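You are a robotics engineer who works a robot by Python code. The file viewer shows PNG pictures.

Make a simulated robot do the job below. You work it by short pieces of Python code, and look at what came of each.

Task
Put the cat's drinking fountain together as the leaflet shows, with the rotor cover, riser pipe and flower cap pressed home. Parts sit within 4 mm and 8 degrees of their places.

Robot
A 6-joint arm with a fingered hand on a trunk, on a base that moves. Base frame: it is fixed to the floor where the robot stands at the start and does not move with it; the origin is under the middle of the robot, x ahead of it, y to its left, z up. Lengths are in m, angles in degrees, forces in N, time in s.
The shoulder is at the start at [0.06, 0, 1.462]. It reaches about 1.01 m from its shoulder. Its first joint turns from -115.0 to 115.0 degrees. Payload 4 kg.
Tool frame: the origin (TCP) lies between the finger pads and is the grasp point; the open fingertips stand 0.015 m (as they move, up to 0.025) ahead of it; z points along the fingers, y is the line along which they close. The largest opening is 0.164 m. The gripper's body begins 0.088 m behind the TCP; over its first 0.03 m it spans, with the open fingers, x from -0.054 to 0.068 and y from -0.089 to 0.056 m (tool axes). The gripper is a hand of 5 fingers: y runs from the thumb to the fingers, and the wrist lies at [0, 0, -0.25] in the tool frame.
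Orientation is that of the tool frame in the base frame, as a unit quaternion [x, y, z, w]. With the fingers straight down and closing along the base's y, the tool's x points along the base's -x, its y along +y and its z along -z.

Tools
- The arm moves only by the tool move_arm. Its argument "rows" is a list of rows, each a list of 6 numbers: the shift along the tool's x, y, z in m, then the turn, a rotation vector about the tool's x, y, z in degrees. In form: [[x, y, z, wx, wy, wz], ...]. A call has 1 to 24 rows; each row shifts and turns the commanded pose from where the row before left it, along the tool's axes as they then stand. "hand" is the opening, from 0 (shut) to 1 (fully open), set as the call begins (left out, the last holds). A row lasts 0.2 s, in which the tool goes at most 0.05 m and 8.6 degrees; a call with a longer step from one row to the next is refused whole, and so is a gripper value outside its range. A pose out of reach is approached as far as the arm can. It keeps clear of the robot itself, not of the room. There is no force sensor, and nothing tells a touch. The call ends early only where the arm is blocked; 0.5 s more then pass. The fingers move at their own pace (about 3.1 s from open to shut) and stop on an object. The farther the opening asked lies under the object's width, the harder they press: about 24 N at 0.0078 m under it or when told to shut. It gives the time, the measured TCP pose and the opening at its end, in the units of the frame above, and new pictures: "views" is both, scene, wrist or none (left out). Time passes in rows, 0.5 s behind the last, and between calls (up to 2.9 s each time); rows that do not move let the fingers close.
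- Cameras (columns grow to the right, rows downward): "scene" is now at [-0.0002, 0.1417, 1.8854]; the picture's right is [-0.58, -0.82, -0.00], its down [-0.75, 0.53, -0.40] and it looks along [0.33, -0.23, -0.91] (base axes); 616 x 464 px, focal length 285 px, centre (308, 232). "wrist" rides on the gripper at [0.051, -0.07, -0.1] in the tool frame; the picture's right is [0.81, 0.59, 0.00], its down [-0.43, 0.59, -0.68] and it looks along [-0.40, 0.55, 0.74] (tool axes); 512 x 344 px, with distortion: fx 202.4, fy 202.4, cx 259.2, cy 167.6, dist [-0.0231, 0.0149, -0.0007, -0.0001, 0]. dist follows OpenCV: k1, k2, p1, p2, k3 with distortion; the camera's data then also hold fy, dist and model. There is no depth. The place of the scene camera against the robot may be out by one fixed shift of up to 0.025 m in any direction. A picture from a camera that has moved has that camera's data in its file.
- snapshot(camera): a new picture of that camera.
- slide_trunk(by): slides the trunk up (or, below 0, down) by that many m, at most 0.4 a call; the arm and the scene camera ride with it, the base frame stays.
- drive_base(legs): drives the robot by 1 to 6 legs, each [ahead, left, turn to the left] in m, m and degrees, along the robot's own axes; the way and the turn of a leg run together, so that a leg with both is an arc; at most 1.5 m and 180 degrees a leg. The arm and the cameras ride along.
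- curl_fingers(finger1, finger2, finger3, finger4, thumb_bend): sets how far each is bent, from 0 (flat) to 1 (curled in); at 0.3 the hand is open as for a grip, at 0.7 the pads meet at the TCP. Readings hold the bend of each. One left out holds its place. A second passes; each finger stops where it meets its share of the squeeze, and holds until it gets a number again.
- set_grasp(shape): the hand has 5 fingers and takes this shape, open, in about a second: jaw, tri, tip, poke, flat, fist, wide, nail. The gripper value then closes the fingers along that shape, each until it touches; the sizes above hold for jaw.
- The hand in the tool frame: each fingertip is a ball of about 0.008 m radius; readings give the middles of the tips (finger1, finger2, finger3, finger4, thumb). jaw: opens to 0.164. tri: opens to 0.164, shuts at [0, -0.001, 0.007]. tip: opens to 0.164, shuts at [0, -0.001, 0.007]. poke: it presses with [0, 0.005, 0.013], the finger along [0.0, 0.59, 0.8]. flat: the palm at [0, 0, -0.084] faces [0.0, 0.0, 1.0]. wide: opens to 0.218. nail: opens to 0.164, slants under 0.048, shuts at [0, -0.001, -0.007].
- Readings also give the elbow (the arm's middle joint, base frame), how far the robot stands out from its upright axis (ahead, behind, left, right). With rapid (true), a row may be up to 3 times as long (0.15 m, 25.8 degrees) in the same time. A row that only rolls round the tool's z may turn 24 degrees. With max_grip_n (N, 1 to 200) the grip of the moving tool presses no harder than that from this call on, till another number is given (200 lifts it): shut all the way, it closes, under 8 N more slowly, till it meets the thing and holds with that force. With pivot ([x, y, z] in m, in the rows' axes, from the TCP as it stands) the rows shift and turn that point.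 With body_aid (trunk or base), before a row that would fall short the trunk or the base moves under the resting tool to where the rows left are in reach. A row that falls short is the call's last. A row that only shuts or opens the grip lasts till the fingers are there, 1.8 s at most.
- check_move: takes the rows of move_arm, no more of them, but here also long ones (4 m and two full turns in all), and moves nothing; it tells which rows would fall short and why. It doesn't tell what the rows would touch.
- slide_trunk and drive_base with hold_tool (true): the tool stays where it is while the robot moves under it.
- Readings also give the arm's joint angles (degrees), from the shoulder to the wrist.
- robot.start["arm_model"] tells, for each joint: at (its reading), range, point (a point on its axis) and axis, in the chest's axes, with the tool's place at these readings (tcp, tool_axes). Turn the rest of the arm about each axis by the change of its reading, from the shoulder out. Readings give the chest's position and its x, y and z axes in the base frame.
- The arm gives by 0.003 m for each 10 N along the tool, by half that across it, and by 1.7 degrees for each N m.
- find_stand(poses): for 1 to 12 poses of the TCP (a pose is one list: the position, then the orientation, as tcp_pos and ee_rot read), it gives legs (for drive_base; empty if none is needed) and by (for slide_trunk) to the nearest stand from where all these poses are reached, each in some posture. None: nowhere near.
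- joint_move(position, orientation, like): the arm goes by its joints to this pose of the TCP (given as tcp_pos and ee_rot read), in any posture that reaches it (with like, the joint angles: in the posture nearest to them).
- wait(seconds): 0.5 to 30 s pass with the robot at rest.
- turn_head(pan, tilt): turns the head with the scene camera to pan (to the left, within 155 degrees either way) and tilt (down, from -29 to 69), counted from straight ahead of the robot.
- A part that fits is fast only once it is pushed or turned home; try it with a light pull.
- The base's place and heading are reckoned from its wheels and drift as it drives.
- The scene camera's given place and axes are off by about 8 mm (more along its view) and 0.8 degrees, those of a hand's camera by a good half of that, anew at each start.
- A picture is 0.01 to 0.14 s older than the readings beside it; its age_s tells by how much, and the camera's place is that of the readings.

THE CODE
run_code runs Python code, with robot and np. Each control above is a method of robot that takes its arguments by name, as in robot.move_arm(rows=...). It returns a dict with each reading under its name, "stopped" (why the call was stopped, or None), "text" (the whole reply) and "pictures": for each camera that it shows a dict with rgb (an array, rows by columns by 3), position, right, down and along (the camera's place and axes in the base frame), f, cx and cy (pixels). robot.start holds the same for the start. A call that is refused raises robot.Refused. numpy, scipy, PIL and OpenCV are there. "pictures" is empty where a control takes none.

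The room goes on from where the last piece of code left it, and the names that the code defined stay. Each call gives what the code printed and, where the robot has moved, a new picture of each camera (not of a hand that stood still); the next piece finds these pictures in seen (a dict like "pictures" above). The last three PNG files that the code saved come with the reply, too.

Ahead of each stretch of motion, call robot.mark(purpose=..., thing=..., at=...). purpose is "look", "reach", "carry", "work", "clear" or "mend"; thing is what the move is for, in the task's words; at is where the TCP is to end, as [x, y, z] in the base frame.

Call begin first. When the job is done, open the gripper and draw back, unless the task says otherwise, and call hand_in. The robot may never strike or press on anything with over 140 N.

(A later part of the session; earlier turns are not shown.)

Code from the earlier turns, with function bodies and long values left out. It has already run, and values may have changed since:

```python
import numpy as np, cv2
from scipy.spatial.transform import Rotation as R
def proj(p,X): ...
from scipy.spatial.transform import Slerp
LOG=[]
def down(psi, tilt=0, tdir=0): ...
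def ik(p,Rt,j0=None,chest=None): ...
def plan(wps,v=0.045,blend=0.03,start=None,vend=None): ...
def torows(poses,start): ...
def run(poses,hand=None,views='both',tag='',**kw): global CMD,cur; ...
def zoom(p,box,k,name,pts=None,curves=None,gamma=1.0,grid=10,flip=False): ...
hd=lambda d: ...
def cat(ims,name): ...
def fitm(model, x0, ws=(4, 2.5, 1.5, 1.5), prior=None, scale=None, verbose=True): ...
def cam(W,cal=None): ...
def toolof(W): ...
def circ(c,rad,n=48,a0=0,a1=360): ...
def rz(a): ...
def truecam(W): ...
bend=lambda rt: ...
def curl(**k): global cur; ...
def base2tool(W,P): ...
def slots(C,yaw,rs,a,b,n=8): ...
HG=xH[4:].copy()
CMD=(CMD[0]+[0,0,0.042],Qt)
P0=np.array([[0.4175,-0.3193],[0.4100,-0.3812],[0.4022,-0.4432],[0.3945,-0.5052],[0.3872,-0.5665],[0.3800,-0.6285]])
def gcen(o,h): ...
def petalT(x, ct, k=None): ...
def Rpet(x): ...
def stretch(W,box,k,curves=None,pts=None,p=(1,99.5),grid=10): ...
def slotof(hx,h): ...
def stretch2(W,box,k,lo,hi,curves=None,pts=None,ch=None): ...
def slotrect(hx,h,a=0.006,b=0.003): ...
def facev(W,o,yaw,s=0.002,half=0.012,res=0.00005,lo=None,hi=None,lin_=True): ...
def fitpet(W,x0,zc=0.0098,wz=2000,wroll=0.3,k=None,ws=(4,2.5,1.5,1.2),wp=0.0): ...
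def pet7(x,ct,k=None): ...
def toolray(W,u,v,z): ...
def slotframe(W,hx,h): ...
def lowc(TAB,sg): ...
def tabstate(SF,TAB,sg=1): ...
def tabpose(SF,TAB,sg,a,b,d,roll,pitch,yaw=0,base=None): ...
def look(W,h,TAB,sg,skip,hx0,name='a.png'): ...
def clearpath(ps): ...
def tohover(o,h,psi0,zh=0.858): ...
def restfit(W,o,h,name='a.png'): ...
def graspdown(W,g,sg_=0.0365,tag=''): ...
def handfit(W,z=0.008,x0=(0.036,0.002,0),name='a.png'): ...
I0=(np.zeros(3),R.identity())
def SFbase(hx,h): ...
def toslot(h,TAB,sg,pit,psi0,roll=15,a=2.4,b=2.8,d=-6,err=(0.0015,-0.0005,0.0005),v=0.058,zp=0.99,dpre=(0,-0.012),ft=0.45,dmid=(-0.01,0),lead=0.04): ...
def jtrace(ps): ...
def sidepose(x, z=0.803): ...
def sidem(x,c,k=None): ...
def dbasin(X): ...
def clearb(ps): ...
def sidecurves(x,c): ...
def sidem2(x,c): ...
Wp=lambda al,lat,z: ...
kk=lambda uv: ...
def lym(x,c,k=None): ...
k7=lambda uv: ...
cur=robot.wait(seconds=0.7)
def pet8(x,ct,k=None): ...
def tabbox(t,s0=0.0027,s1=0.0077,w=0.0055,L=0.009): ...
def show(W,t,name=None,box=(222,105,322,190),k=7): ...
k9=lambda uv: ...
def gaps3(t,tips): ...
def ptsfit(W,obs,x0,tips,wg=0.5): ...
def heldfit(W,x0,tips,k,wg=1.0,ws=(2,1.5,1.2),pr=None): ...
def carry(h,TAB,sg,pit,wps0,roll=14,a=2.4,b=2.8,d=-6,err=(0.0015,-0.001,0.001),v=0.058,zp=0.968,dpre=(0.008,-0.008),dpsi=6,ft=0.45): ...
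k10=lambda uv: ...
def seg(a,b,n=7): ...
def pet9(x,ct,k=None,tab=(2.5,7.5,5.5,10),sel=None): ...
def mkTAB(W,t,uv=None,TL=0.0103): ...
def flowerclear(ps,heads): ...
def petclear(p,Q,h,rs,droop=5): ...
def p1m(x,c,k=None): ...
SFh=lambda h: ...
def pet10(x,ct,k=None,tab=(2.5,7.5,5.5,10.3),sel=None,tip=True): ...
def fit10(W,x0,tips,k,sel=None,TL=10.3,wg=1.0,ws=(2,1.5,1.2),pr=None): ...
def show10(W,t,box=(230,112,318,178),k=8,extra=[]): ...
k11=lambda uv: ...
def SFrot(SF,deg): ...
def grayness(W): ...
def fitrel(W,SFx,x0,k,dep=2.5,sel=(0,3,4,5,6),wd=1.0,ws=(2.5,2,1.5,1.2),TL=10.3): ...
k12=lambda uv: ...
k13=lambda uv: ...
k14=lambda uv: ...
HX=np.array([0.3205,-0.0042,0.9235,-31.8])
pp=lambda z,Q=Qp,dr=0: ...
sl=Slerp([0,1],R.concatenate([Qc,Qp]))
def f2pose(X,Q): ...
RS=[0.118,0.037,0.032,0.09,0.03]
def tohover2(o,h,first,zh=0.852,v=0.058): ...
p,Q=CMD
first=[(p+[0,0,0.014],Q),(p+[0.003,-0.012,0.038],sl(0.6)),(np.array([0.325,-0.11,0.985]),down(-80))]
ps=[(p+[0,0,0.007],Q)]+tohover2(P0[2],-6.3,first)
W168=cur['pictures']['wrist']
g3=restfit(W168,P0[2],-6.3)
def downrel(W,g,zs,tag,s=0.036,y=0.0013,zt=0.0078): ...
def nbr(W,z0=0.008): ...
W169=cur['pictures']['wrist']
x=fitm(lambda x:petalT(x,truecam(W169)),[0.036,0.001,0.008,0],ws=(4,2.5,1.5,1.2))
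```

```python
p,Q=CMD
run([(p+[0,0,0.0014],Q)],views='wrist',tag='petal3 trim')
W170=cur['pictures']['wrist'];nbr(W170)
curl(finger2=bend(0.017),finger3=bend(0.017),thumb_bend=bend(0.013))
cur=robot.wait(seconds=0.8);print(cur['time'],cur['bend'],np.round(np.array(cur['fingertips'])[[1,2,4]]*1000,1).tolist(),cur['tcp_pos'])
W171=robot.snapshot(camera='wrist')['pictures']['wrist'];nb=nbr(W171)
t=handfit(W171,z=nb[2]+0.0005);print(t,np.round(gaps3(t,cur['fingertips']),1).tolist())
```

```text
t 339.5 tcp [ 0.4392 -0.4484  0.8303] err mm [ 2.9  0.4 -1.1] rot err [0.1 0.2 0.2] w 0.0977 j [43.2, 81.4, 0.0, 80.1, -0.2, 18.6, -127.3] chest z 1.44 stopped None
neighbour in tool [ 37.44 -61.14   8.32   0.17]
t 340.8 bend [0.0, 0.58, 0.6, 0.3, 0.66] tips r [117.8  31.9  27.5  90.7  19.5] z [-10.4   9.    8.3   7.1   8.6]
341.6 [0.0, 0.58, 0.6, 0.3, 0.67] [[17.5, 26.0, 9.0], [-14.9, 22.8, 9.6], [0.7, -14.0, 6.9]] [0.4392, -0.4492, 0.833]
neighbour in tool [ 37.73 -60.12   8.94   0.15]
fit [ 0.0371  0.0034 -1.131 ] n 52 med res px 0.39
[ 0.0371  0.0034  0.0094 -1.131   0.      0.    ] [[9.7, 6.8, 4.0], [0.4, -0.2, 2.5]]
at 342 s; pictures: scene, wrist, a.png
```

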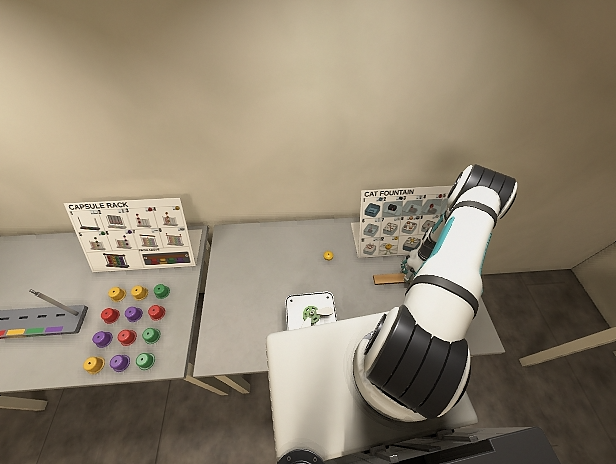

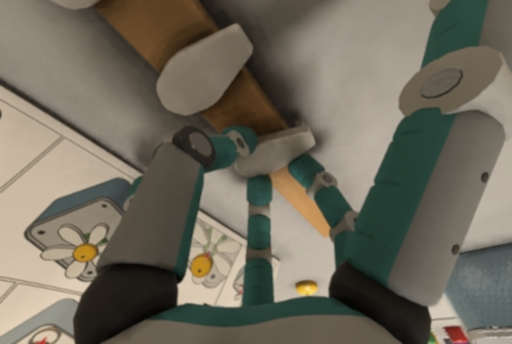

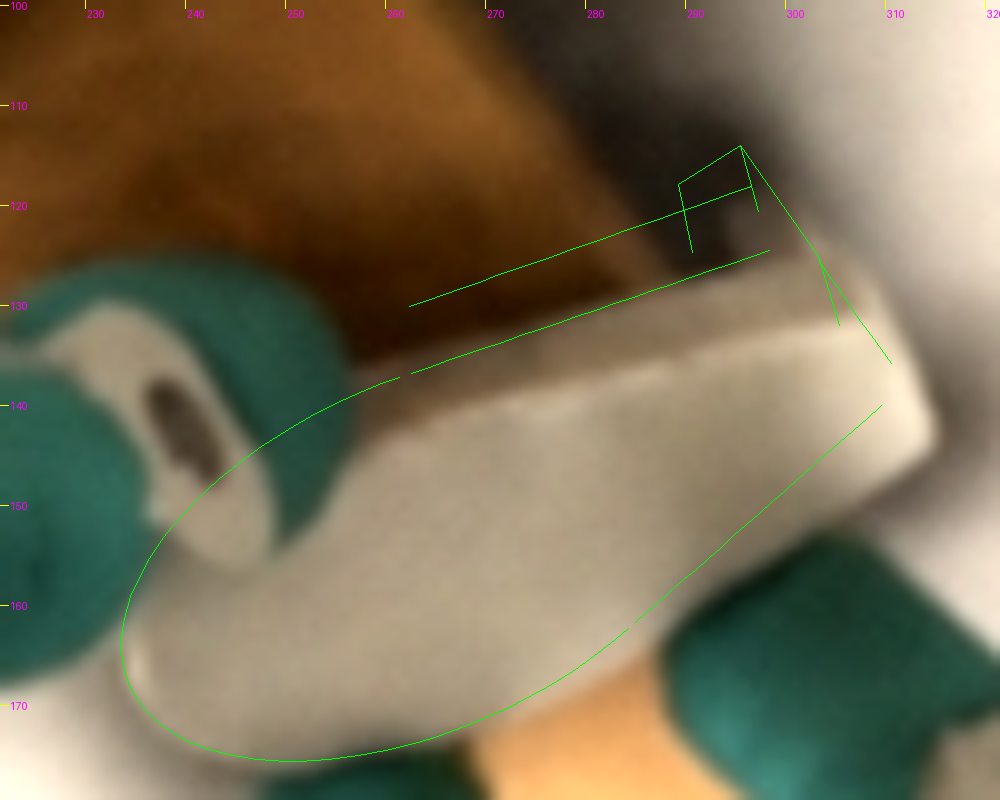

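```python
tips=cur['fingertips']
k15=lambda uv:~(((uv[:,0]<260)&(uv[:,1]<161))|((uv[:,0]>246)&(uv[:,0]<268)&(uv[:,1]>170))|((uv[:,0]>287)&(uv[:,0]<303)&(uv[:,1]>150)))
ct=truecam(W171)
t3=fitm(lambda x:pet8(x,ct,k15),[0.0375,0.0095,0.009,6,0,0],ws=(4,2.5,1.5,1.2),prior=lambda x:np.array([(x[2]-0.009)*1000,x[4]*1.0]));print(np.round(t3*[1e3,1e3,1e3,1,1,1],1),np.round(gaps3(t3,tips),1).tolist())
t3b=heldfit(W171,t3,tips,k15,wg=1.0)
cat([show(W171,t3),show(W171,t3b)],'a.png')
```

```text
fit [ 0.0378  0.0101  0.0092  7.5194 -1.9053  4.7635] n 91 med res px 0.19
[37.8 10.1  9.2  7.5 -1.9  4.8] [[6.5, 7.1, 4.4], [1.1, -0.5, -0.7]]
[37.1 13.2 13.3 10.8 -5.9  4. ] [[5.6, 6.2, 5.7], [3.6, -0.1, 0.7]]
at 342 s; pictures: a.png
```

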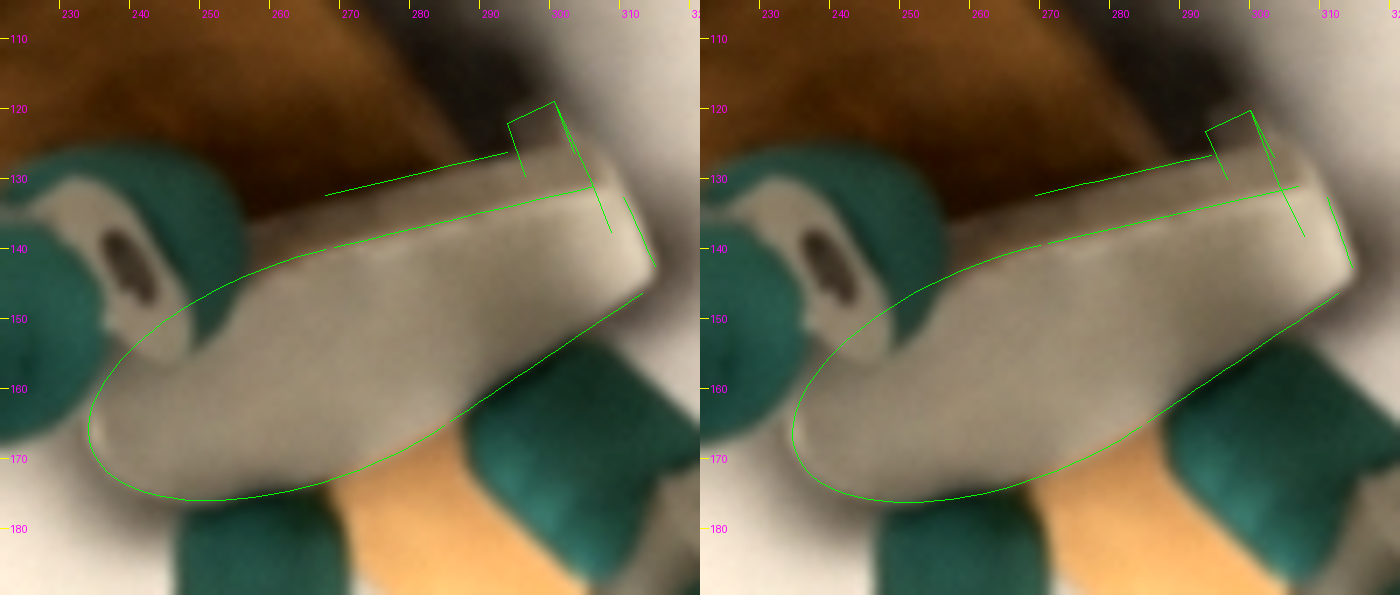

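```python
p,Q=CMD
ps=[(p+[0,0,dz],Q) for dz in(0.003,0.010,0.02,0.026)]
robot.mark(purpose='carry',thing='petal 3',at=ps[-1][0].tolist())
run(ps,views='wrist',tag='petal3 lift')
print(cur['time'],cur['bend'],np.round(np.array(cur['fingertips'])[[1,2,4]]*1000,1).tolist())
W172=cur['pictures']['wrist']
cat([show(W171,t3),show(W172,t3)],'a.png')
```

```text
t 342.7 tcp [ 0.4384 -0.449   0.8579] err mm [ 2.1 -0.2  0.5] rot err [0.1 0.2 0.2] w 0.0998 j [43.2, 77.4, 0.0, 83.9, -0.2, 18.9, -127.3] chest z 1.44 stopped None
342.7 [0.0, 0.58, 0.6, 0.3, 0.67] [[17.0, 25.3, 10.0], [-14.9, 21.9, 8.6], [-0.3, -14.8, 7.0]]
at 343 s; pictures: scene, wrist, a.png
```

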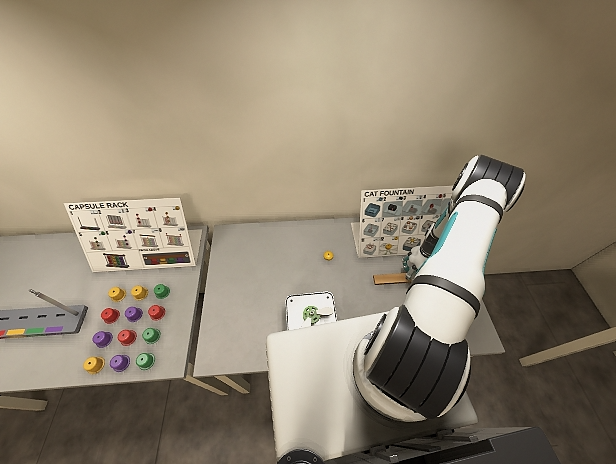

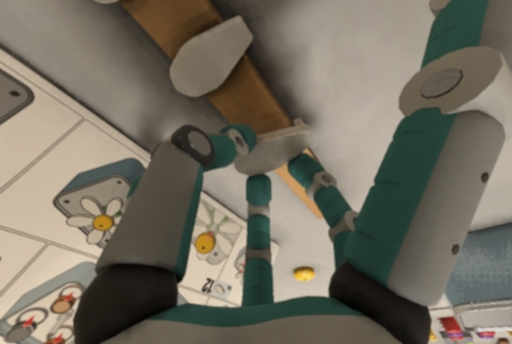

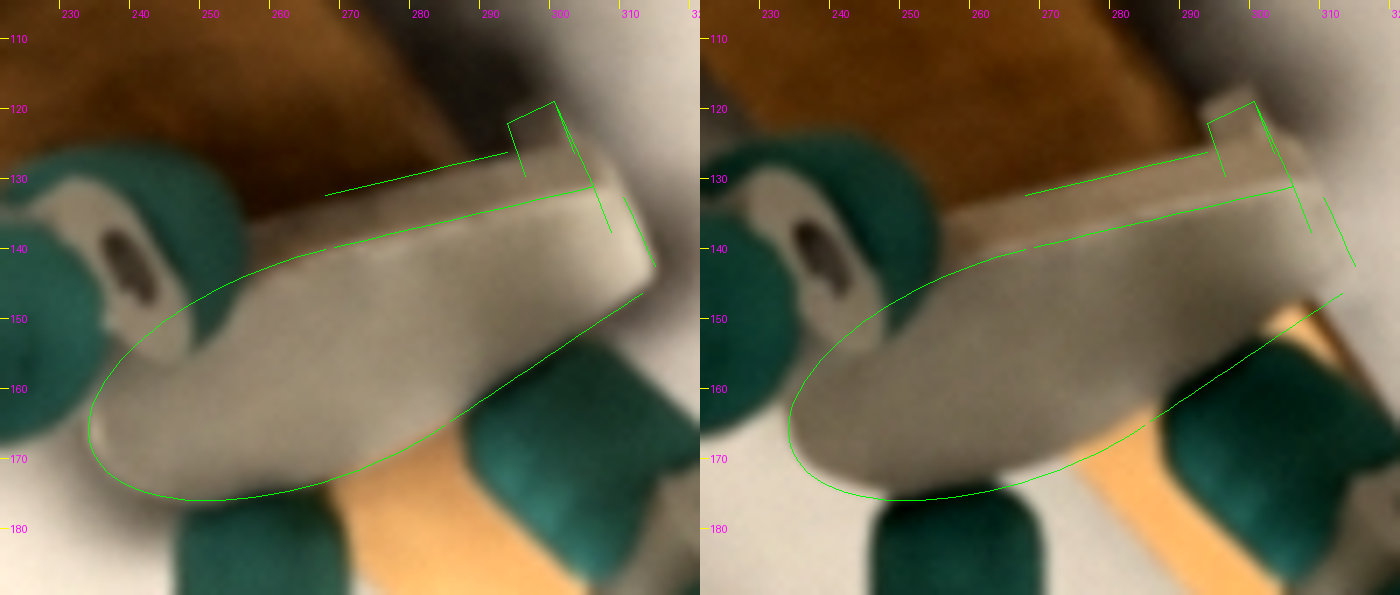

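```python
tips=cur['fingertips'];ct=truecam(W172)
k16=lambda uv:~(((uv[:,0]<259)&(uv[:,1]<160))|((uv[:,0]>246)&(uv[:,0]<268)&(uv[:,1]>168))|((uv[:,0]>287)&(uv[:,0]<303)&(uv[:,1]>148))|((uv[:,0]>308)))
t3c=fitm(lambda x:pet10(x,ct,k16,(2.5,7.5,5.5,11.5),[0,1]),t3,ws=(3,2,1.5,1.2),prior=lambda x:np.array([(x[2]-0.0095)*1000,x[4]*0.5,(x[0]-0.0378)*1000]));print(np.round(t3c*[1e3,1e3,1e3,1,1,1],1),np.round(gaps3(t3c,tips),1).tolist())
stretch(W172,(228,108,322,182),10,curves=[proj(ct,P) for _,P,_,_ in pet10(t3c,ct,None,(2.5,7.5,5.5,11.5))]).save('a.png')
TAB=mkTAB(W172,t3c,(293.2,120),TL=0.0115)
rsn=[0.118,0.0305,0.0265,0.09,0.015]
def evalslot(h,TAB,placed,rs,opts=((1,7),(1,-7),(-1,7),(-1,-7))):
    SFb=SFbase(HX,h)
    for sg_,pit in opts:
        ins=[tabpose(SFb,TAB,sg_,*q,base=I0) for q in ((0.5,3,-6,13,pit),(0.4,0.1,4.5,13,pit),(0.5,0.6,6.3,5,pit*0.4),(0.5,0.4,11,0,1))]
        j=np.array([-15,60,0,135,0,-15,-75-h]);js=[]
        for p,Q in ins[::-1]: j,e=ik(p,Q,j0=j);js.append([int(v) for v in j[3:]])
        print(h,sg_,pit,js[::-1],[[float(petclear(p,Q,hh,rs)[0]) for hh in placed] for p,Q in (ins[1],ins[-1])])
for h in(-154.4,-34.4,25.6,85.6): evalslot(h,TAB,[-214.4,-94.4],rsn)
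```

```text
fit [0.0367 0.0101 0.0098 7.3    0.2871 4.641 ] n 73 med res px 0.27
[36.7 10.1  9.8  7.3  0.3  4.6] [[6.0, 6.3, 5.5], [1.3, 2.9, 1.4]]
L model [30.3  2.1 28.8] seen [30.2  2.3 28.8]
-154.4 1 7 [[143, 34, -34, 63], [142, 34, -34, 65], [142, 21, -27, 64], [141, 11, -23, 66]] [[12.7, 13.1], [13.5, 2.2]]
-154.4 1 -7 [[137, 76, -16, 18], [135, 74, -16, 20], [139, 32, -17, 52], [141, 11, -23, 66]] [[11.4, 12.2], [13.5, 2.2]]
-154.4 -1 7 [[144, -22, -27, 80], [142, -22, -28, 79], [142, -2, -24, 72], [141, 11, -23, 66]] [[21.6, 2.7], [13.6, 2.1]]
-154.4 -1 -7 [[137, -66, -6, 129], [136, -60, -6, 122], [139, 0, -14, 70], [141, 11, -23, 66]] [[23.0, 2.6], [13.6, 2.1]]
-34.4 1 7 [[132, -59, -22, -14], [131, -58, -22, -16], [132, -35, -16, -28], [131, -20, -12, -39]] [[42.9, 12.7], [37.1, 13.5]]
-34.4 1 -7 [[140, -18, -36, -47], [139, -18, -37, -48], [135, -15, -22, -45], [131, -20, -12, -39]] [[36.5, 11.4], [37.1, 13.5]]
-34.4 -1 7 [[123, -7, 11, -45], [122, -7, 10, -45], [128, -22, -3, -33], [131, -20, -12, -39]] [[43.6, 21.6], [37.2, 13.6]]
-34.4 -1 -7 [[131, 73, -11, -119], [129, 71, -11, -117], [131, 13, -10, -66], [131, -20, -12, -39]] [[37.0, 23.0], [37.2, 13.6]]
25.6 1 7 [[119, -136, -20, 18], [117, -135, -20, 17], [123, -112, -9, -1], [125, -67, -4, -42]] [[30.9, 16.4], [22.8, 15.2]]
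25.6 1 -7 [[129, -76, -19, -46], [127, -75, -19, -47], [127, -64, -11, -51], [125, -67, -4, -42]] [[25.9, 8.5], [22.8, 15.2]]
25.6 -1 7 [[124, -52, 10, -46], [123, -55, 10, -42], [125, -106, 0, 1], [125, -67, -4, -42]] [[28.3, 39.5], [22.9, 15.2]]
25.6 -1 -7 [[134, 26, -18, -126], [133, 25, -18, -124], [130, -1, -9, -105], [125, -67, -4, -42]] [[21.9, 24.7], [22.9, 15.2]]
85.6 1 7 [[118, -174, -22, 14], [116, -174, -22, 14], [124, -164, -8, 4], [127, -59, -1, -99]] [[13.1, 42.9], [2.2, 37.1]]
85.6 1 -7 [[122, -140, -19, -28], [121, -139, -19, -29], [126, -123, -8, -40], [127, -59, -1, -99]] [[12.2, 36.5], [2.2, 37.1]]
85.6 -1 7 [[133, 42, -15, -188], [132, 40, -16, -186], [130, 19, -6, -175], [127, -59, -1, -100]] [[2.7, 43.6], [2.1, 37.2]]
85.6 -1 -7 [[139, -6, -25, -155], [138, -6, -26, -155], [132, -13, -11, -147], [127, -59, -1, -100]] [[2.6, 37.0], [2.1, 37.2]]
at 343 s; pictures: a.png
```

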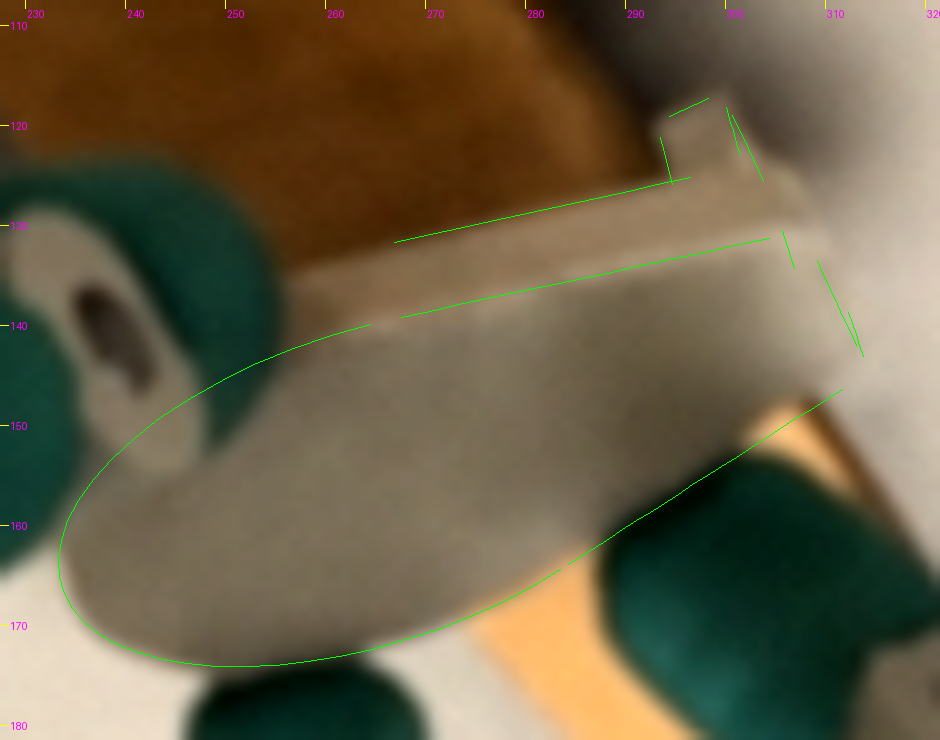

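```python
HX=np.array([0.3203,-0.0045,0.9235,-32.2]);sg=1;p=CMD[0];hS=-34.4
def carry2(h,TAB,sg,pit,wps0,roll=14,a=2.4,b=3.6,d=-6,err=(0.002,-0.001,0.0005),v=0.045,up=0.016,dpre=(0,-0.02),ft=0.7):
    pf,Qf=tabpose(SFbase(HX,h),TAB,sg,a,b,d,roll,pit,base=I0);pf=pf-err
    Q0=wps0[-1][1];Qm=Slerp([0,1],R.concatenate([Q0,Qf]))(ft)
    wps=wps0+[(pf+np.r_[dpre,up],Qm),(pf+[0,0,0.005],Qf),(pf,Qf)]
    return plan(wps,v=v,blend=0.015,vend=0.005)
ps=carry2(hS,TAB,sg,7,[(p+[-0.008,0.03,0.04],CMD[1]),(np.array([0.385,-0.19,0.965]),down(-15)*R.from_euler('x',-8,degrees=True))])
RS=[0.118,0.031,0.027,0.09,0.015]
print(len(ps),clearpath(ps),jtrace(ps),ps[-1][0]);print(min(petclear(p,Q,-94.4,RS)[0] for p,Q in ps),min(petclear(p,Q,-214.4,RS)[0] for p,Q in ps))
tabz=[(np.round((p+Q.apply(TAB[0]))*1000).astype(int)).tolist() for p,Q in ps];print(tabz)
print(robot.check_move(rows=torows(ps,CMD))['text'])
```

```text
14 (51, 15) [[88, 0, 17, -127], [97, 2, 15, -126], [104, 8, 12, -128], [110, 18, 10, -134], [115, 34, 8, -145], [121, 56, 7, -162], [125, 80, 8, -180], [129, 98, 10, -192], [132, 110, 13, -197], [134, 117, 17, -199], [134, 120, 20, -198], [134, 121, 22, -197], [133, 122, 23, -196], [133, 122, 24, -196]] [ 0.3589 -0.04    0.9532]
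15.5 43.6
[[403, -431, 845], [396, -399, 873], [389, -358, 885], [381, -316, 896], [374, -274, 908], [367, -232, 920], [360, -191, 933], [352, -147, 938], [344, -103, 940], [337, -62, 942], [334, -38, 942], [334, -25, 937], [334, -18, 933], [334, -16, 929]]
would fall short: row 8, 9, 10, 12 (row 8: joint 6 at its end (1 is at the shoulder); short by 0.032 m and 2.0 degrees; another posture of the arm reaches the last pose; with body_aid the robot looks for a place from which the rows are in reach)
fingertips at the last pose, as now bent (base frame): [[0.243, -0.03, 0.959], [0.355, -0.007, 0.954], [0.384, -0.024, 0.951], [0.429, -0.096, 0.931], [0.355, -0.05, 0.942]]
at 343 s; pictures: scene, wrist
```

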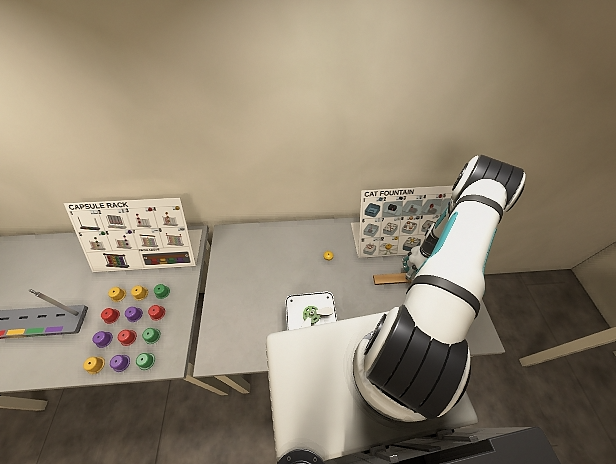

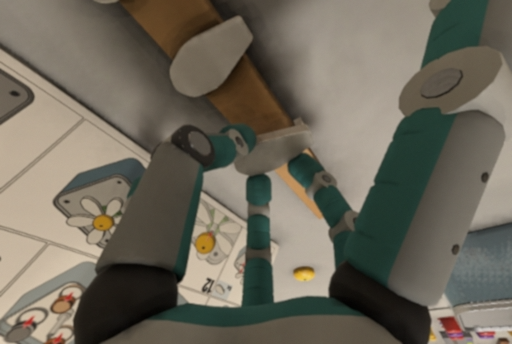

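```python
def inplane(pos,deg):
    # lean so that the wrist goes toward the shoulder
    return hd(np.r_[pos[:2]-np.array([0.06,-0.089]),0])
def Qin(pos,psi,deg): return down(psi,deg,inplane(pos,deg))
m1=np.array([0.395,-0.24,0.955]);m2=np.array([0.372,-0.135,0.975])
ps=carry2(hS,TAB,sg,7,[(p+[-0.008,0.03,0.04],CMD[1]),(m1,down(-14)),(m2,Qin(m2,-20,3))],up=0.02,dpre=(0.002,-0.018),ft=0.62)
print(len(ps),clearpath(ps),jtrace(ps),ps[-1][0]);print(min(petclear(p,Q,-94.4,RS)[0] for p,Q in ps),min(petclear(p,Q,-214.4,RS)[0] for p,Q in ps))
tabz=[(np.round((p+Q.apply(TAB[0]))*1000).astype(int)).tolist() for p,Q in ps];print(tabz)
print(robot.check_move(rows=torows(ps,CMD))['text'])
```

```text
14 (52, 15) [[89, 0, 17, -127], [98, 0, 14, -124], [105, 0, 10, -119], [112, 0, 7, -113], [118, 1, 4, -107], [123, 6, 1, -105], [129, -5, -3, -85], [133, -1, -7, -80], [135, -29, -10, -47], [136, -47, -16, -25], [135, -54, -20, -19], [134, -57, -22, -17], [133, -58, -23, -16], [133, -58, -24, -16]] [ 0.3589 -0.04    0.9532]
15.5 43.6
[[403, -430, 846], [396, -397, 874], [388, -354, 887], [380, -311, 901], [373, -268, 914], [365, -225, 927], [357, -180, 935], [348, -136, 942], [342, -89, 945], [336, -45, 946], [335, -29, 941], [335, -21, 936], [334, -17, 933], [334, -16, 929]]
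every row is in reach
fingertips at the last pose, as now bent (base frame): [[0.243, -0.03, 0.959], [0.355, -0.007, 0.954], [0.384, -0.024, 0.951], [0.429, -0.096, 0.931], [0.355, -0.05, 0.942]]
at 343 s; pictures: scene, wrist
```

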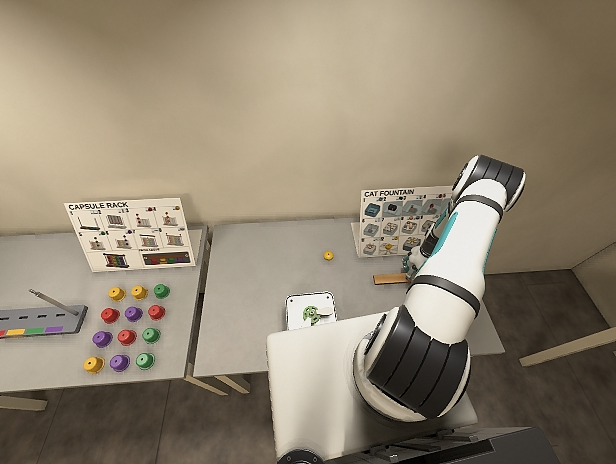

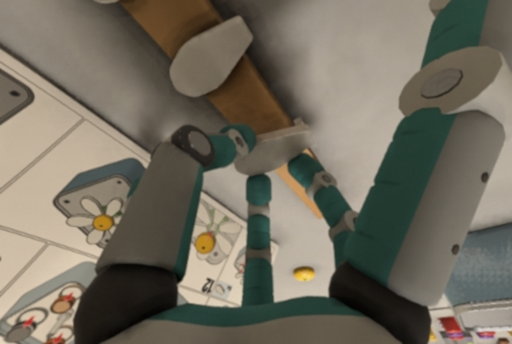

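```python
robot.mark(purpose='carry',thing='petal 3',at=ps[-1][0].tolist())
run(ps,views='wrist',tag='petal3 over slot')
W173=cur['pictures']['wrist'];print(np.round(np.array(cur['fingertips'])[[1,2,4]]*1000,1).tolist())
hx,SF=look(W173,hS,TAB,sg,[-214.4,-94.4,hS],HX)
cat([show(W172,t3c),show(W173,t3c)],'b.png')
```

```text
t 346.9 tcp [ 0.3609 -0.0389  0.9537] err mm [2.  1.1 0.5] rot err [-0.1  0.1  0.1] w 0.0998 j [6.3, 57.9, 0.0, 132.7, -58.4, -23.3, -15.7] chest z 1.4394 stopped None
[[17.0, 25.3, 10.0], [-14.9, 21.9, 8.6], [-0.3, -14.8, 7.0]]
fit [  0.3218  -0.0036   0.9228 -31.6878] n 46 med res px 0.14
hub [  0.3218  -0.0036   0.9228 -31.6878] state {'a': 5.06, 'b': 4.72, 'd': -7.18, 'pitch': 6.89, 'roll': 14.01, 'yaw': 0.29}
at 347 s; pictures: scene, wrist, a.png, b.png
```

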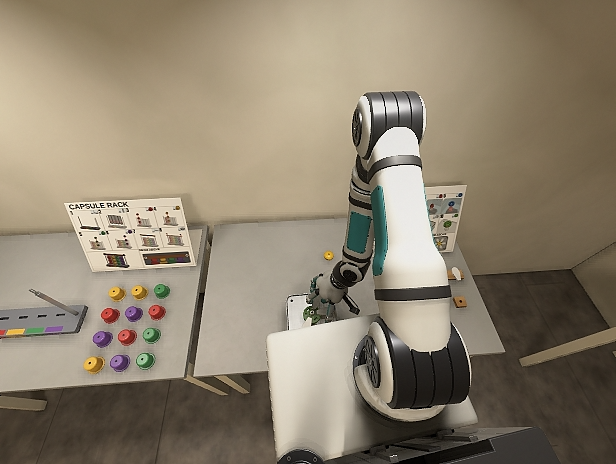

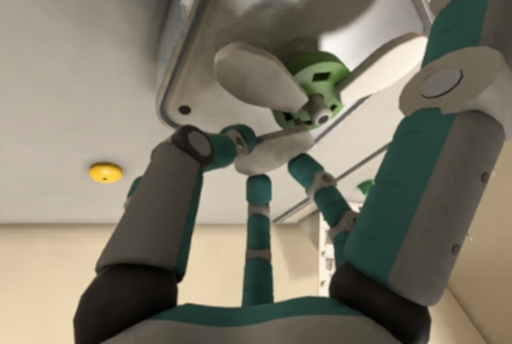

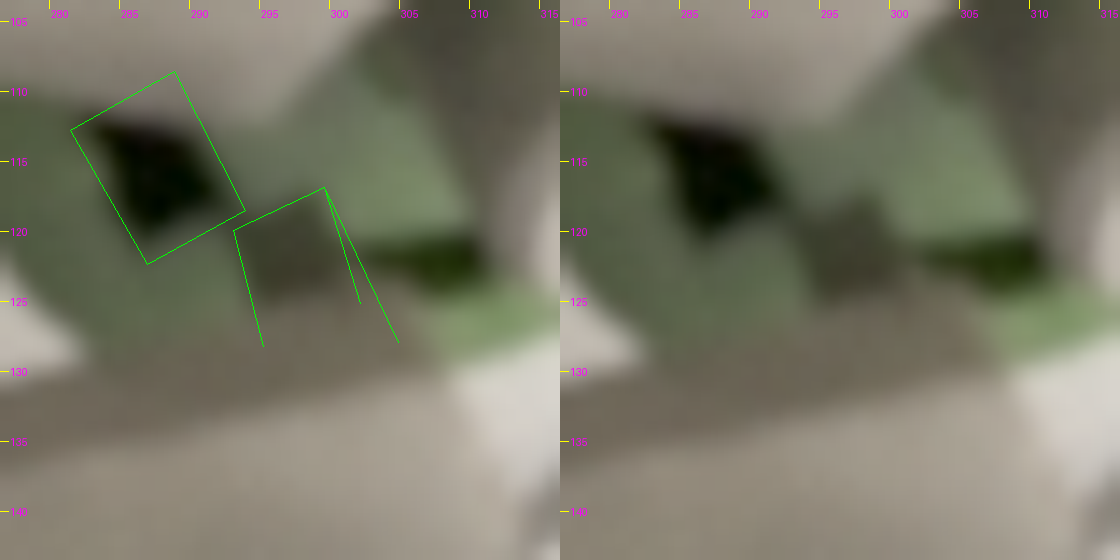

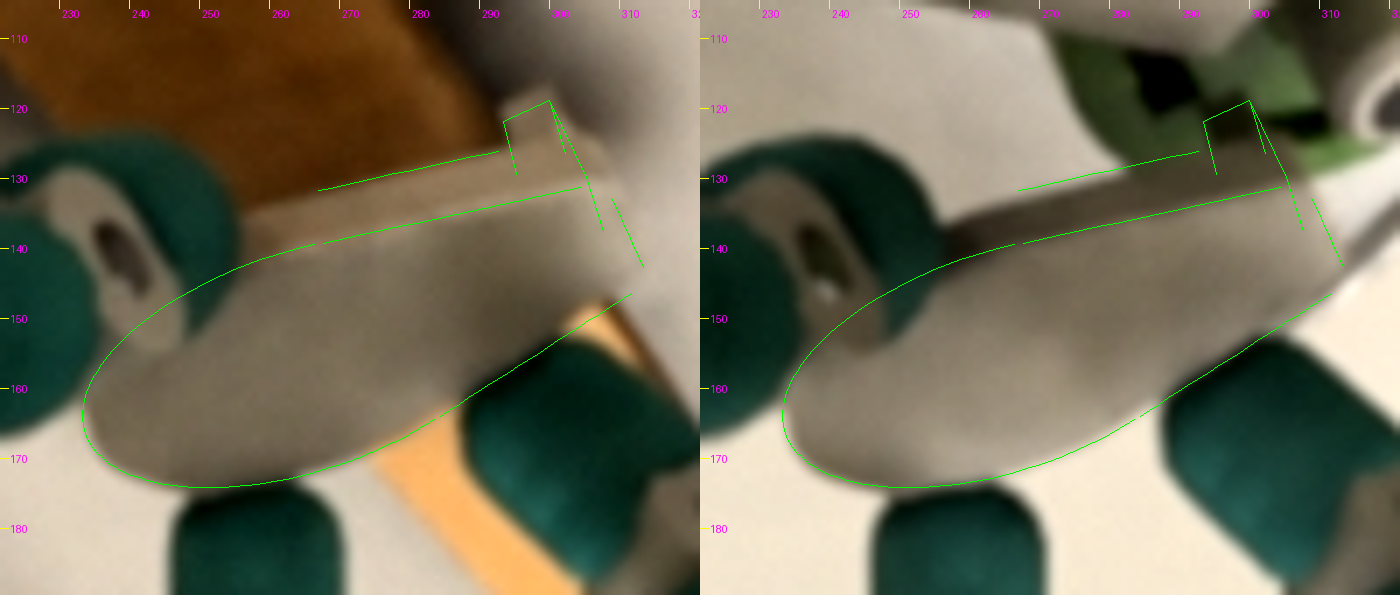

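```python
def greenmask(W):
    a=cv2.GaussianBlur(W['rgb'].astype(np.float32),(0,0),0.6);g=(a[...,2]/(a[...,1]+1)<0.72)&(a[...,1]>a[...,0]*1.08)
    return g|(a.sum(2)<70)
def hubfit3(W,x0,skip=(),z0=0.9235,w=300,ws=(2.5,2,1.2,1.2),outl=True,name=None):
    c=cam(W);G=greenmask(W);Ge=cv2.erode(G.astype(np.uint8),np.ones((3,3),np.uint8))>0
    at=lambda M,uv:M[np.clip(np.round(uv[:,1]).astype(int),0,343),np.clip(np.round(uv[:,0]).astype(int),0,511)]
    def m(x):
        out=[]
        for i,P in enumerate(slots(x[:3],x[3],*HG[2:])):
            hh=x[3]+60*(i//4)
            if any(abs((hh-s+180)%360-180)<20 for s in skip): continue
            cen=np.array(x[:3])+rz(hh).apply([HG[2],0,0]);n=P.mean(0)-cen;n/=np.linalg.norm(n)
            out.append((c,P,None,at(Ge,proj(c,P+0.0016*n))&at(G,proj(c,P))))
        if outl:
            h=hd(c['position']-[x[0],x[1],0]);P=circ(x[:3],HG[0],50,h+100,h+260);Pi=circ(x[:3],HG[0]-0.003,50,h+100,h+260);Po=circ(x[:3],HG[0]+0.003,50,h+100,h+260)
            a=W['rgb'].astype(float).sum(2)
            out.append((c,P,None,at(Ge,proj(c,Pi))&~at(G,proj(c,Po))&(at(a,proj(c,Po))>1.25*at(a,proj(c,Pi)))))
        return out
    x=fitm(m,[x0[0],x0[1],z0,x0[3]],ws=ws,prior=lambda x:np.array([(x[2]-z0)*w]))
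    if name:
        M=m(x);u,v=proj(c,x[:3])[0]
        stretch(W,(int(u-50),int(v-45),int(u+50),int(v+45)),10,pts=np.vstack([proj(c,P)[k] for _,P,_,k in M]),curves=[proj(c,circ([x[0],x[1],0.941],0.0055,30))]).save(name)
    return x
hx3=hubfit3(W173,hx,skip=[-214.4,-94.4],name='a.png');SF3=slotframe(W173,hx3,hS);print(tabstate(SF3,TAB,sg))
hx4=hubfit3(W173,hx,skip=[-214.4,-94.4],outl=False);print(tabstate(slotframe(W173,hx4,hS),TAB,sg))
hx5=hubfit3(W173,hx,skip=[-214.4,-94.4],w=3000);print(tabstate(slotframe(W173,hx5,hS),TAB,sg));print(toolof(W173)[0])
```

```text
fit [  0.3218  -0.0037   0.9229 -32.2672] n 48 med res px 0.13
{'a': 5.09, 'b': 4.97, 'd': -7.12, 'pitch': 6.89, 'roll': 14.01, 'yaw': -0.29}
fit [  0.3218  -0.0037   0.9229 -32.2617] n 42 med res px 0.16
{'a': 5.12, 'b': 5.0, 'd': -7.1, 'pitch': 6.89, 'roll': 14.01, 'yaw': -0.29}
fit [  0.3216  -0.0042   0.9234 -32.3336] n 48 med res px 0.13
{'a': 5.17, 'b': 5.53, 'd': -6.58, 'pitch': 6.89, 'roll': 14.01, 'yaw': -0.36}
[ 0.3609 -0.0375  0.9542]
at 347 s; pictures: a.png
```

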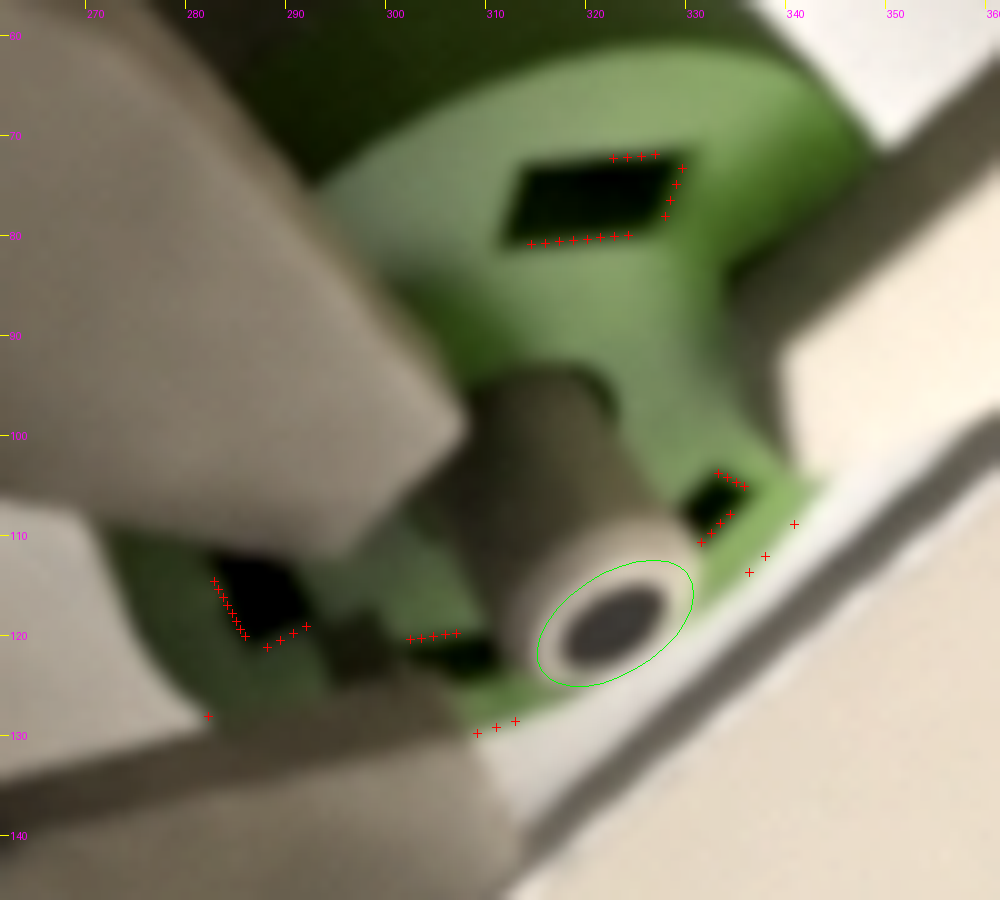

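```python
SF=SF3;hx=hx3
path=[tabpose(SF,TAB,sg,a,b,d,14,7) for a,b,d in ((3.0,3.4,-3.2),(1.8,2.5,0),(0.4,2.2,1.3),(0.3,-0.6,2.4),(0.4,-0.3,4.9))]
robot.mark(purpose='carry',thing='petal 3',at=path[-1][0].tolist())
run(path,views='wrist',tag='petal3 corner in')
W174=cur['pictures']['wrist'];print(np.round(np.array(cur['fingertips'])[[1,2,4]]*1000,1).tolist())
def look3(W,h,TAB,sg,skip,hx0,name='a.png'):
    hx=hubfit3(W,hx0,skip=skip)
    SF=slotframe(W,hx,h);print('hub',hx,'state',tabstate(SF,TAB,sg))
    ct=truecam(W);L,Rt=TAB
    tb=[L+Rt.apply(np.array(q)/1000) for q in([[0,0,-11],[0,0,0],[5,0,0],[5,0,-11]],[[5,0,0],[5,11,0]])]
    u,v=proj(ct,L)[0];box=(u-16,v-16,u+24,v+24)
    cat([zoom(W,box,14,None,gamma=0.7,grid=5,curves=[proj(cam(W),slotrect(hx,h))]+[proj(ct,P) for P in tb]),zoom(W,box,14,None,gamma=0.7,grid=5)],name)
    return hx,SF
hx,SF=look3(W174,hS,TAB,sg,[-214.4,-94.4,hS],hx)
cat([show(W173,t3c),show(W174,t3c)],'b.png')
```

```text
t 348.3 tcp [ 0.3617 -0.0472  0.9409] err mm [ 1.7 -0.1 -0.2] rot err [-0.  -0.1 -0.1] w 0.0998 j [8.0, 60.2, 0.0, 131.1, -58.2, -23.5, -17.2] chest z 1.4394 stopped None
[[17.0, 25.3, 10.0], [-14.9, 21.9, 8.6], [-0.3, -14.8, 7.0]]
Traceback (most recent call last):
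  File "code277", line 7, in look3
    hx=hubfit3(W,hx0,skip=skip)
  File "code276", line 19, in hubfit3
    x=fitm(m,[x0[0],x0[1],z0,x0[3]],ws=ws,prior=lambda x:np.array([(x[2]-z0)*w]))
  File "code17", line 34, in fitm
    o=least_squares(res,x,loss='soft_l1',f_scale=0.3,x_scale=scale if scale is not None else 'jac',diff_step=None);x=o.x
  File "code17", line 31, in res
    r_=[((proj(c[0],c[1])-e)*n).sum(1)[ok] for c,(e,n,ok) in zip(model(y),obs)]
          ~~~~~~~~~~~~~~~^~
ValueError: operands could not be broadcast together with shapes (4,2) (50,2)
at 348 s; pictures: scene, wrist
```

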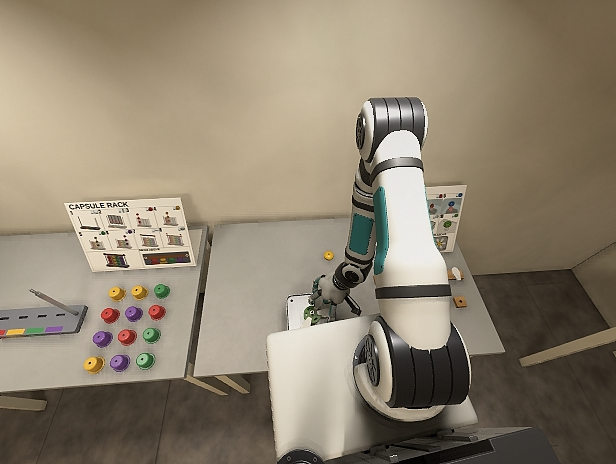

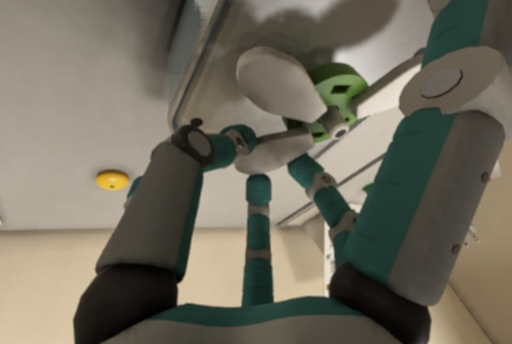

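```python
cat([show(W173,t3c),show(W174,t3c)],'b.png')
def hubfit4(W,x0,skip,yaws=(-8,-4,0,4),name=None,z0=0.9232):
    c=cam(W);best=None
    for dy in yaws:
        try:
            import io,contextlib
            with contextlib.redirect_stdout(io.StringIO()) as f:
                x=hubfit3(W,[x0[0],x0[1],z0,x0[3]+dy],skip=skip,z0=z0,w=1000,ws=(3,2,1.2,1.2))
            print(dy,f.getvalue().strip())
        except Exception as e: print(dy,'failed')
hubfit4(W174,hx,[-214.4,-94.4,hS])
c=cam(W174)
stretch(W174,(270,55,380,150),10,curves=[proj(c,slotrect(hx,h)) for h in(-154.4,-34.4,25.6,85.6)]+[proj(c,circ([hx[0],hx[1],0.941],0.0055,30))]).save('a.png')
```

```text
-8 failed
-4 fit [  0.3212  -0.0064   0.9233 -37.3412] n 51 med res px 0.11
0 fit [  0.3211  -0.0065   0.9234 -37.282 ] n 49 med res px 0.1
4 fit [  0.3211  -0.0065   0.9234 -37.1295] n 47 med res px 0.1
at 348 s; pictures: b.png, a.png
```

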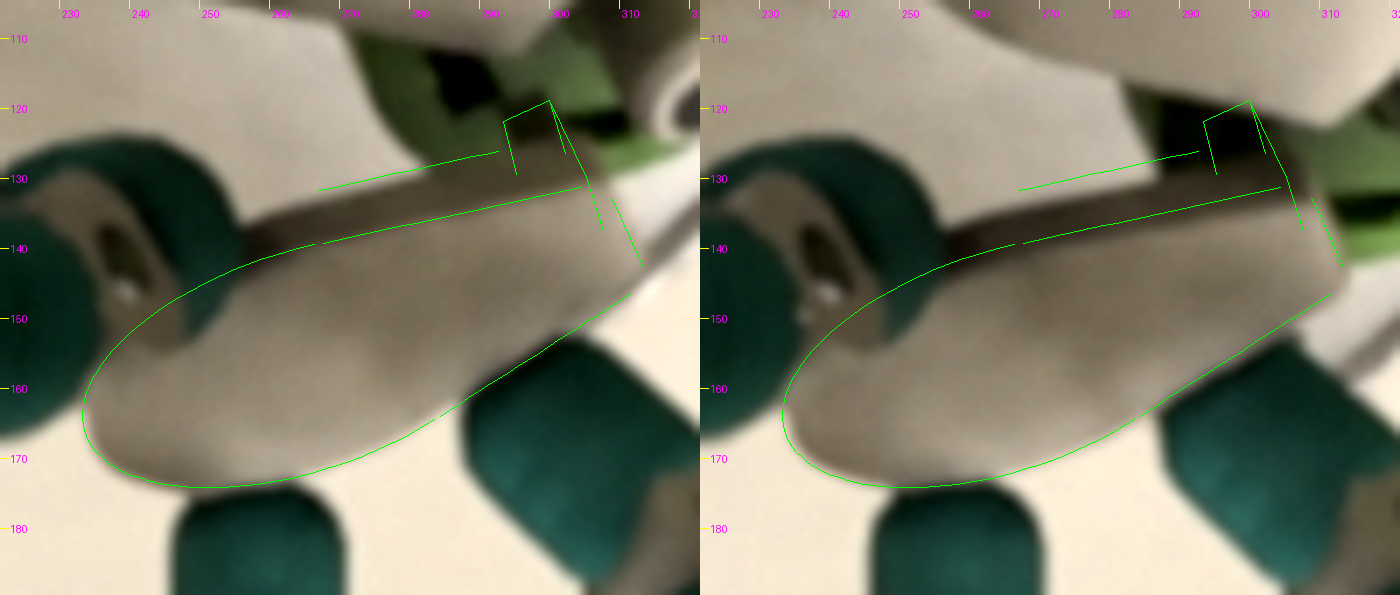

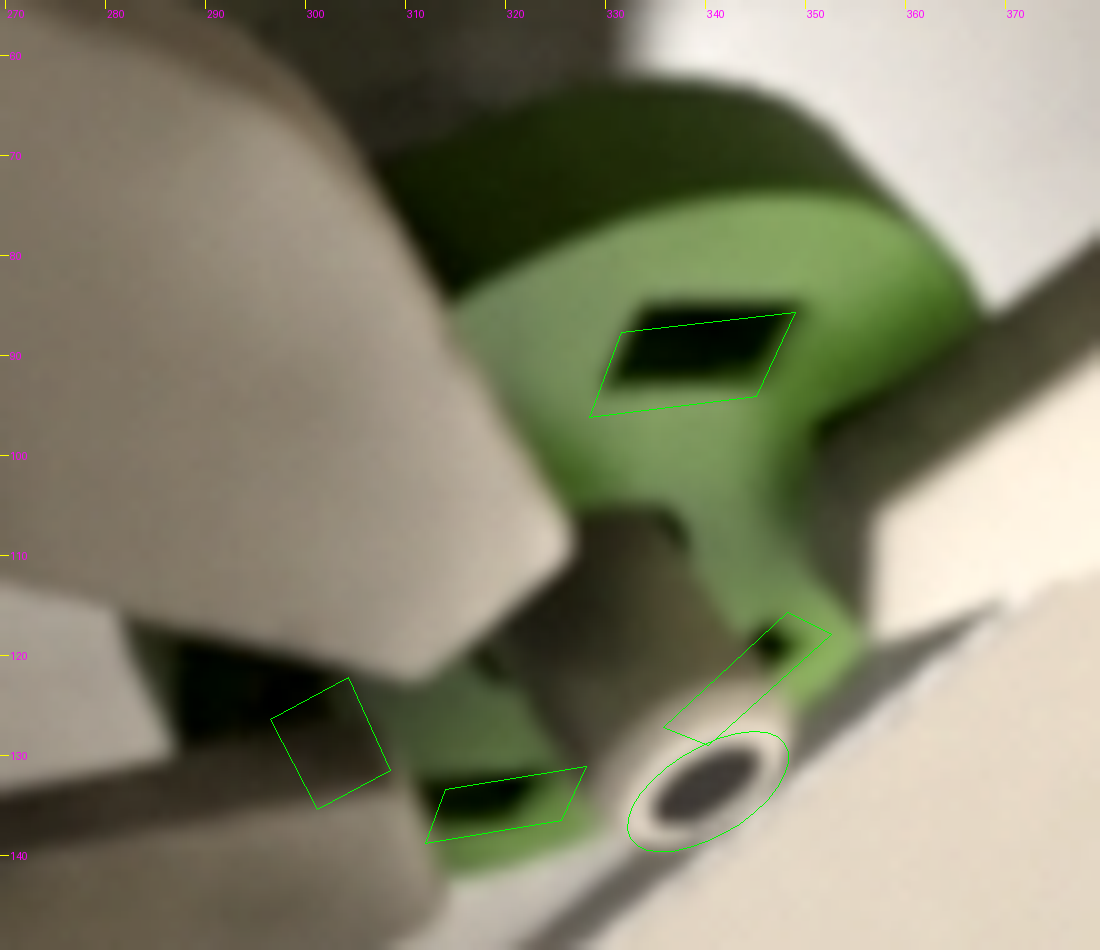

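```python
hx=hubfit3(W174,[0.3211,-0.0065,0.9234,-37.3],skip=[-214.4,-94.4,hS],z0=0.9232,w=500);SF=slotframe(W174,hx,hS);print(tabstate(SF,TAB,sg))
ct=truecam(W174)
k17=lambda uv:~(((uv[:,0]<259)&(uv[:,1]<160))|((uv[:,0]>246)&(uv[:,0]<268)&(uv[:,1]>168)))
def refit(W,t0,k,wz=1000,piv=0.036):
    ct=truecam(W);c0=t0[:3]+Rpet(t0).apply([piv,0,0])
    t=fitm(lambda x:pet8(x,ct,k)[:4],t0,ws=(3.5,2.5,1.5,1.2),prior=lambda x:np.r_[(x[:3]+Rpet(x).apply([piv,0,0])-c0)*wz,(x[3]-t0[3])*0.3,(x[5]-t0[5])*0.1]);print(np.round(t*[1e3,1e3,1e3,1,1,1],1));return t
ta_=refit(W173,t3c,k17);tb_=refit(W174,ta_,k17)
T2=mkTAB(W174,tb_,TL=0.0115);print(tabstate(SF,T2,sg))
Ws=[W174]+[robot.snapshot(camera='wrist')['pictures']['wrist'] for _ in range(3)]
Wm=dict(W174);Wm['rgb']=np.mean([w['rgb'] for w in Ws],0)
L,Rt=T2;tbx=[L+Rt.apply(np.array(q)/1000) for q in([[0,0,-11],[0,0,0],[5,0,0],[5,0,-11]],)]
cat([stretch2(Wm,(280,110,320,146),16,15,80,curves=[proj(cam(W174),slotrect(hx,hS))]+[proj(ct,P) for P in tbx]),stretch2(Wm,(280,110,320,146),16,15,80)],'a.png')
cat([show(W173,ta_),show(W174,tb_)],'b.png')
```

```text
fit [  0.3211  -0.0065   0.9234 -37.3688] n 51 med res px 0.1
{'a': 0.59, 'b': 3.36, 'd': 6.2, 'pitch': 7.01, 'roll': 14.04, 'yaw': -4.85}
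fit [ 0.0371  0.011   0.0115  8.7136 -2.4839  6.2844] n 88 med res px 0.13
[37.1 11.  11.5  8.7 -2.5  6.3]
fit [ 0.037   0.0125  0.0105  9.7891 -0.79    7.9484] n 89 med res px 0.1
[37.  12.5 10.5  9.8 -0.8  7.9]
{'a': 1.3, 'b': 4.08, 'd': 6.04, 'pitch': 6.65, 'roll': 10.45, 'yaw': -2.75}
at 348 s; pictures: a.png, b.png
```

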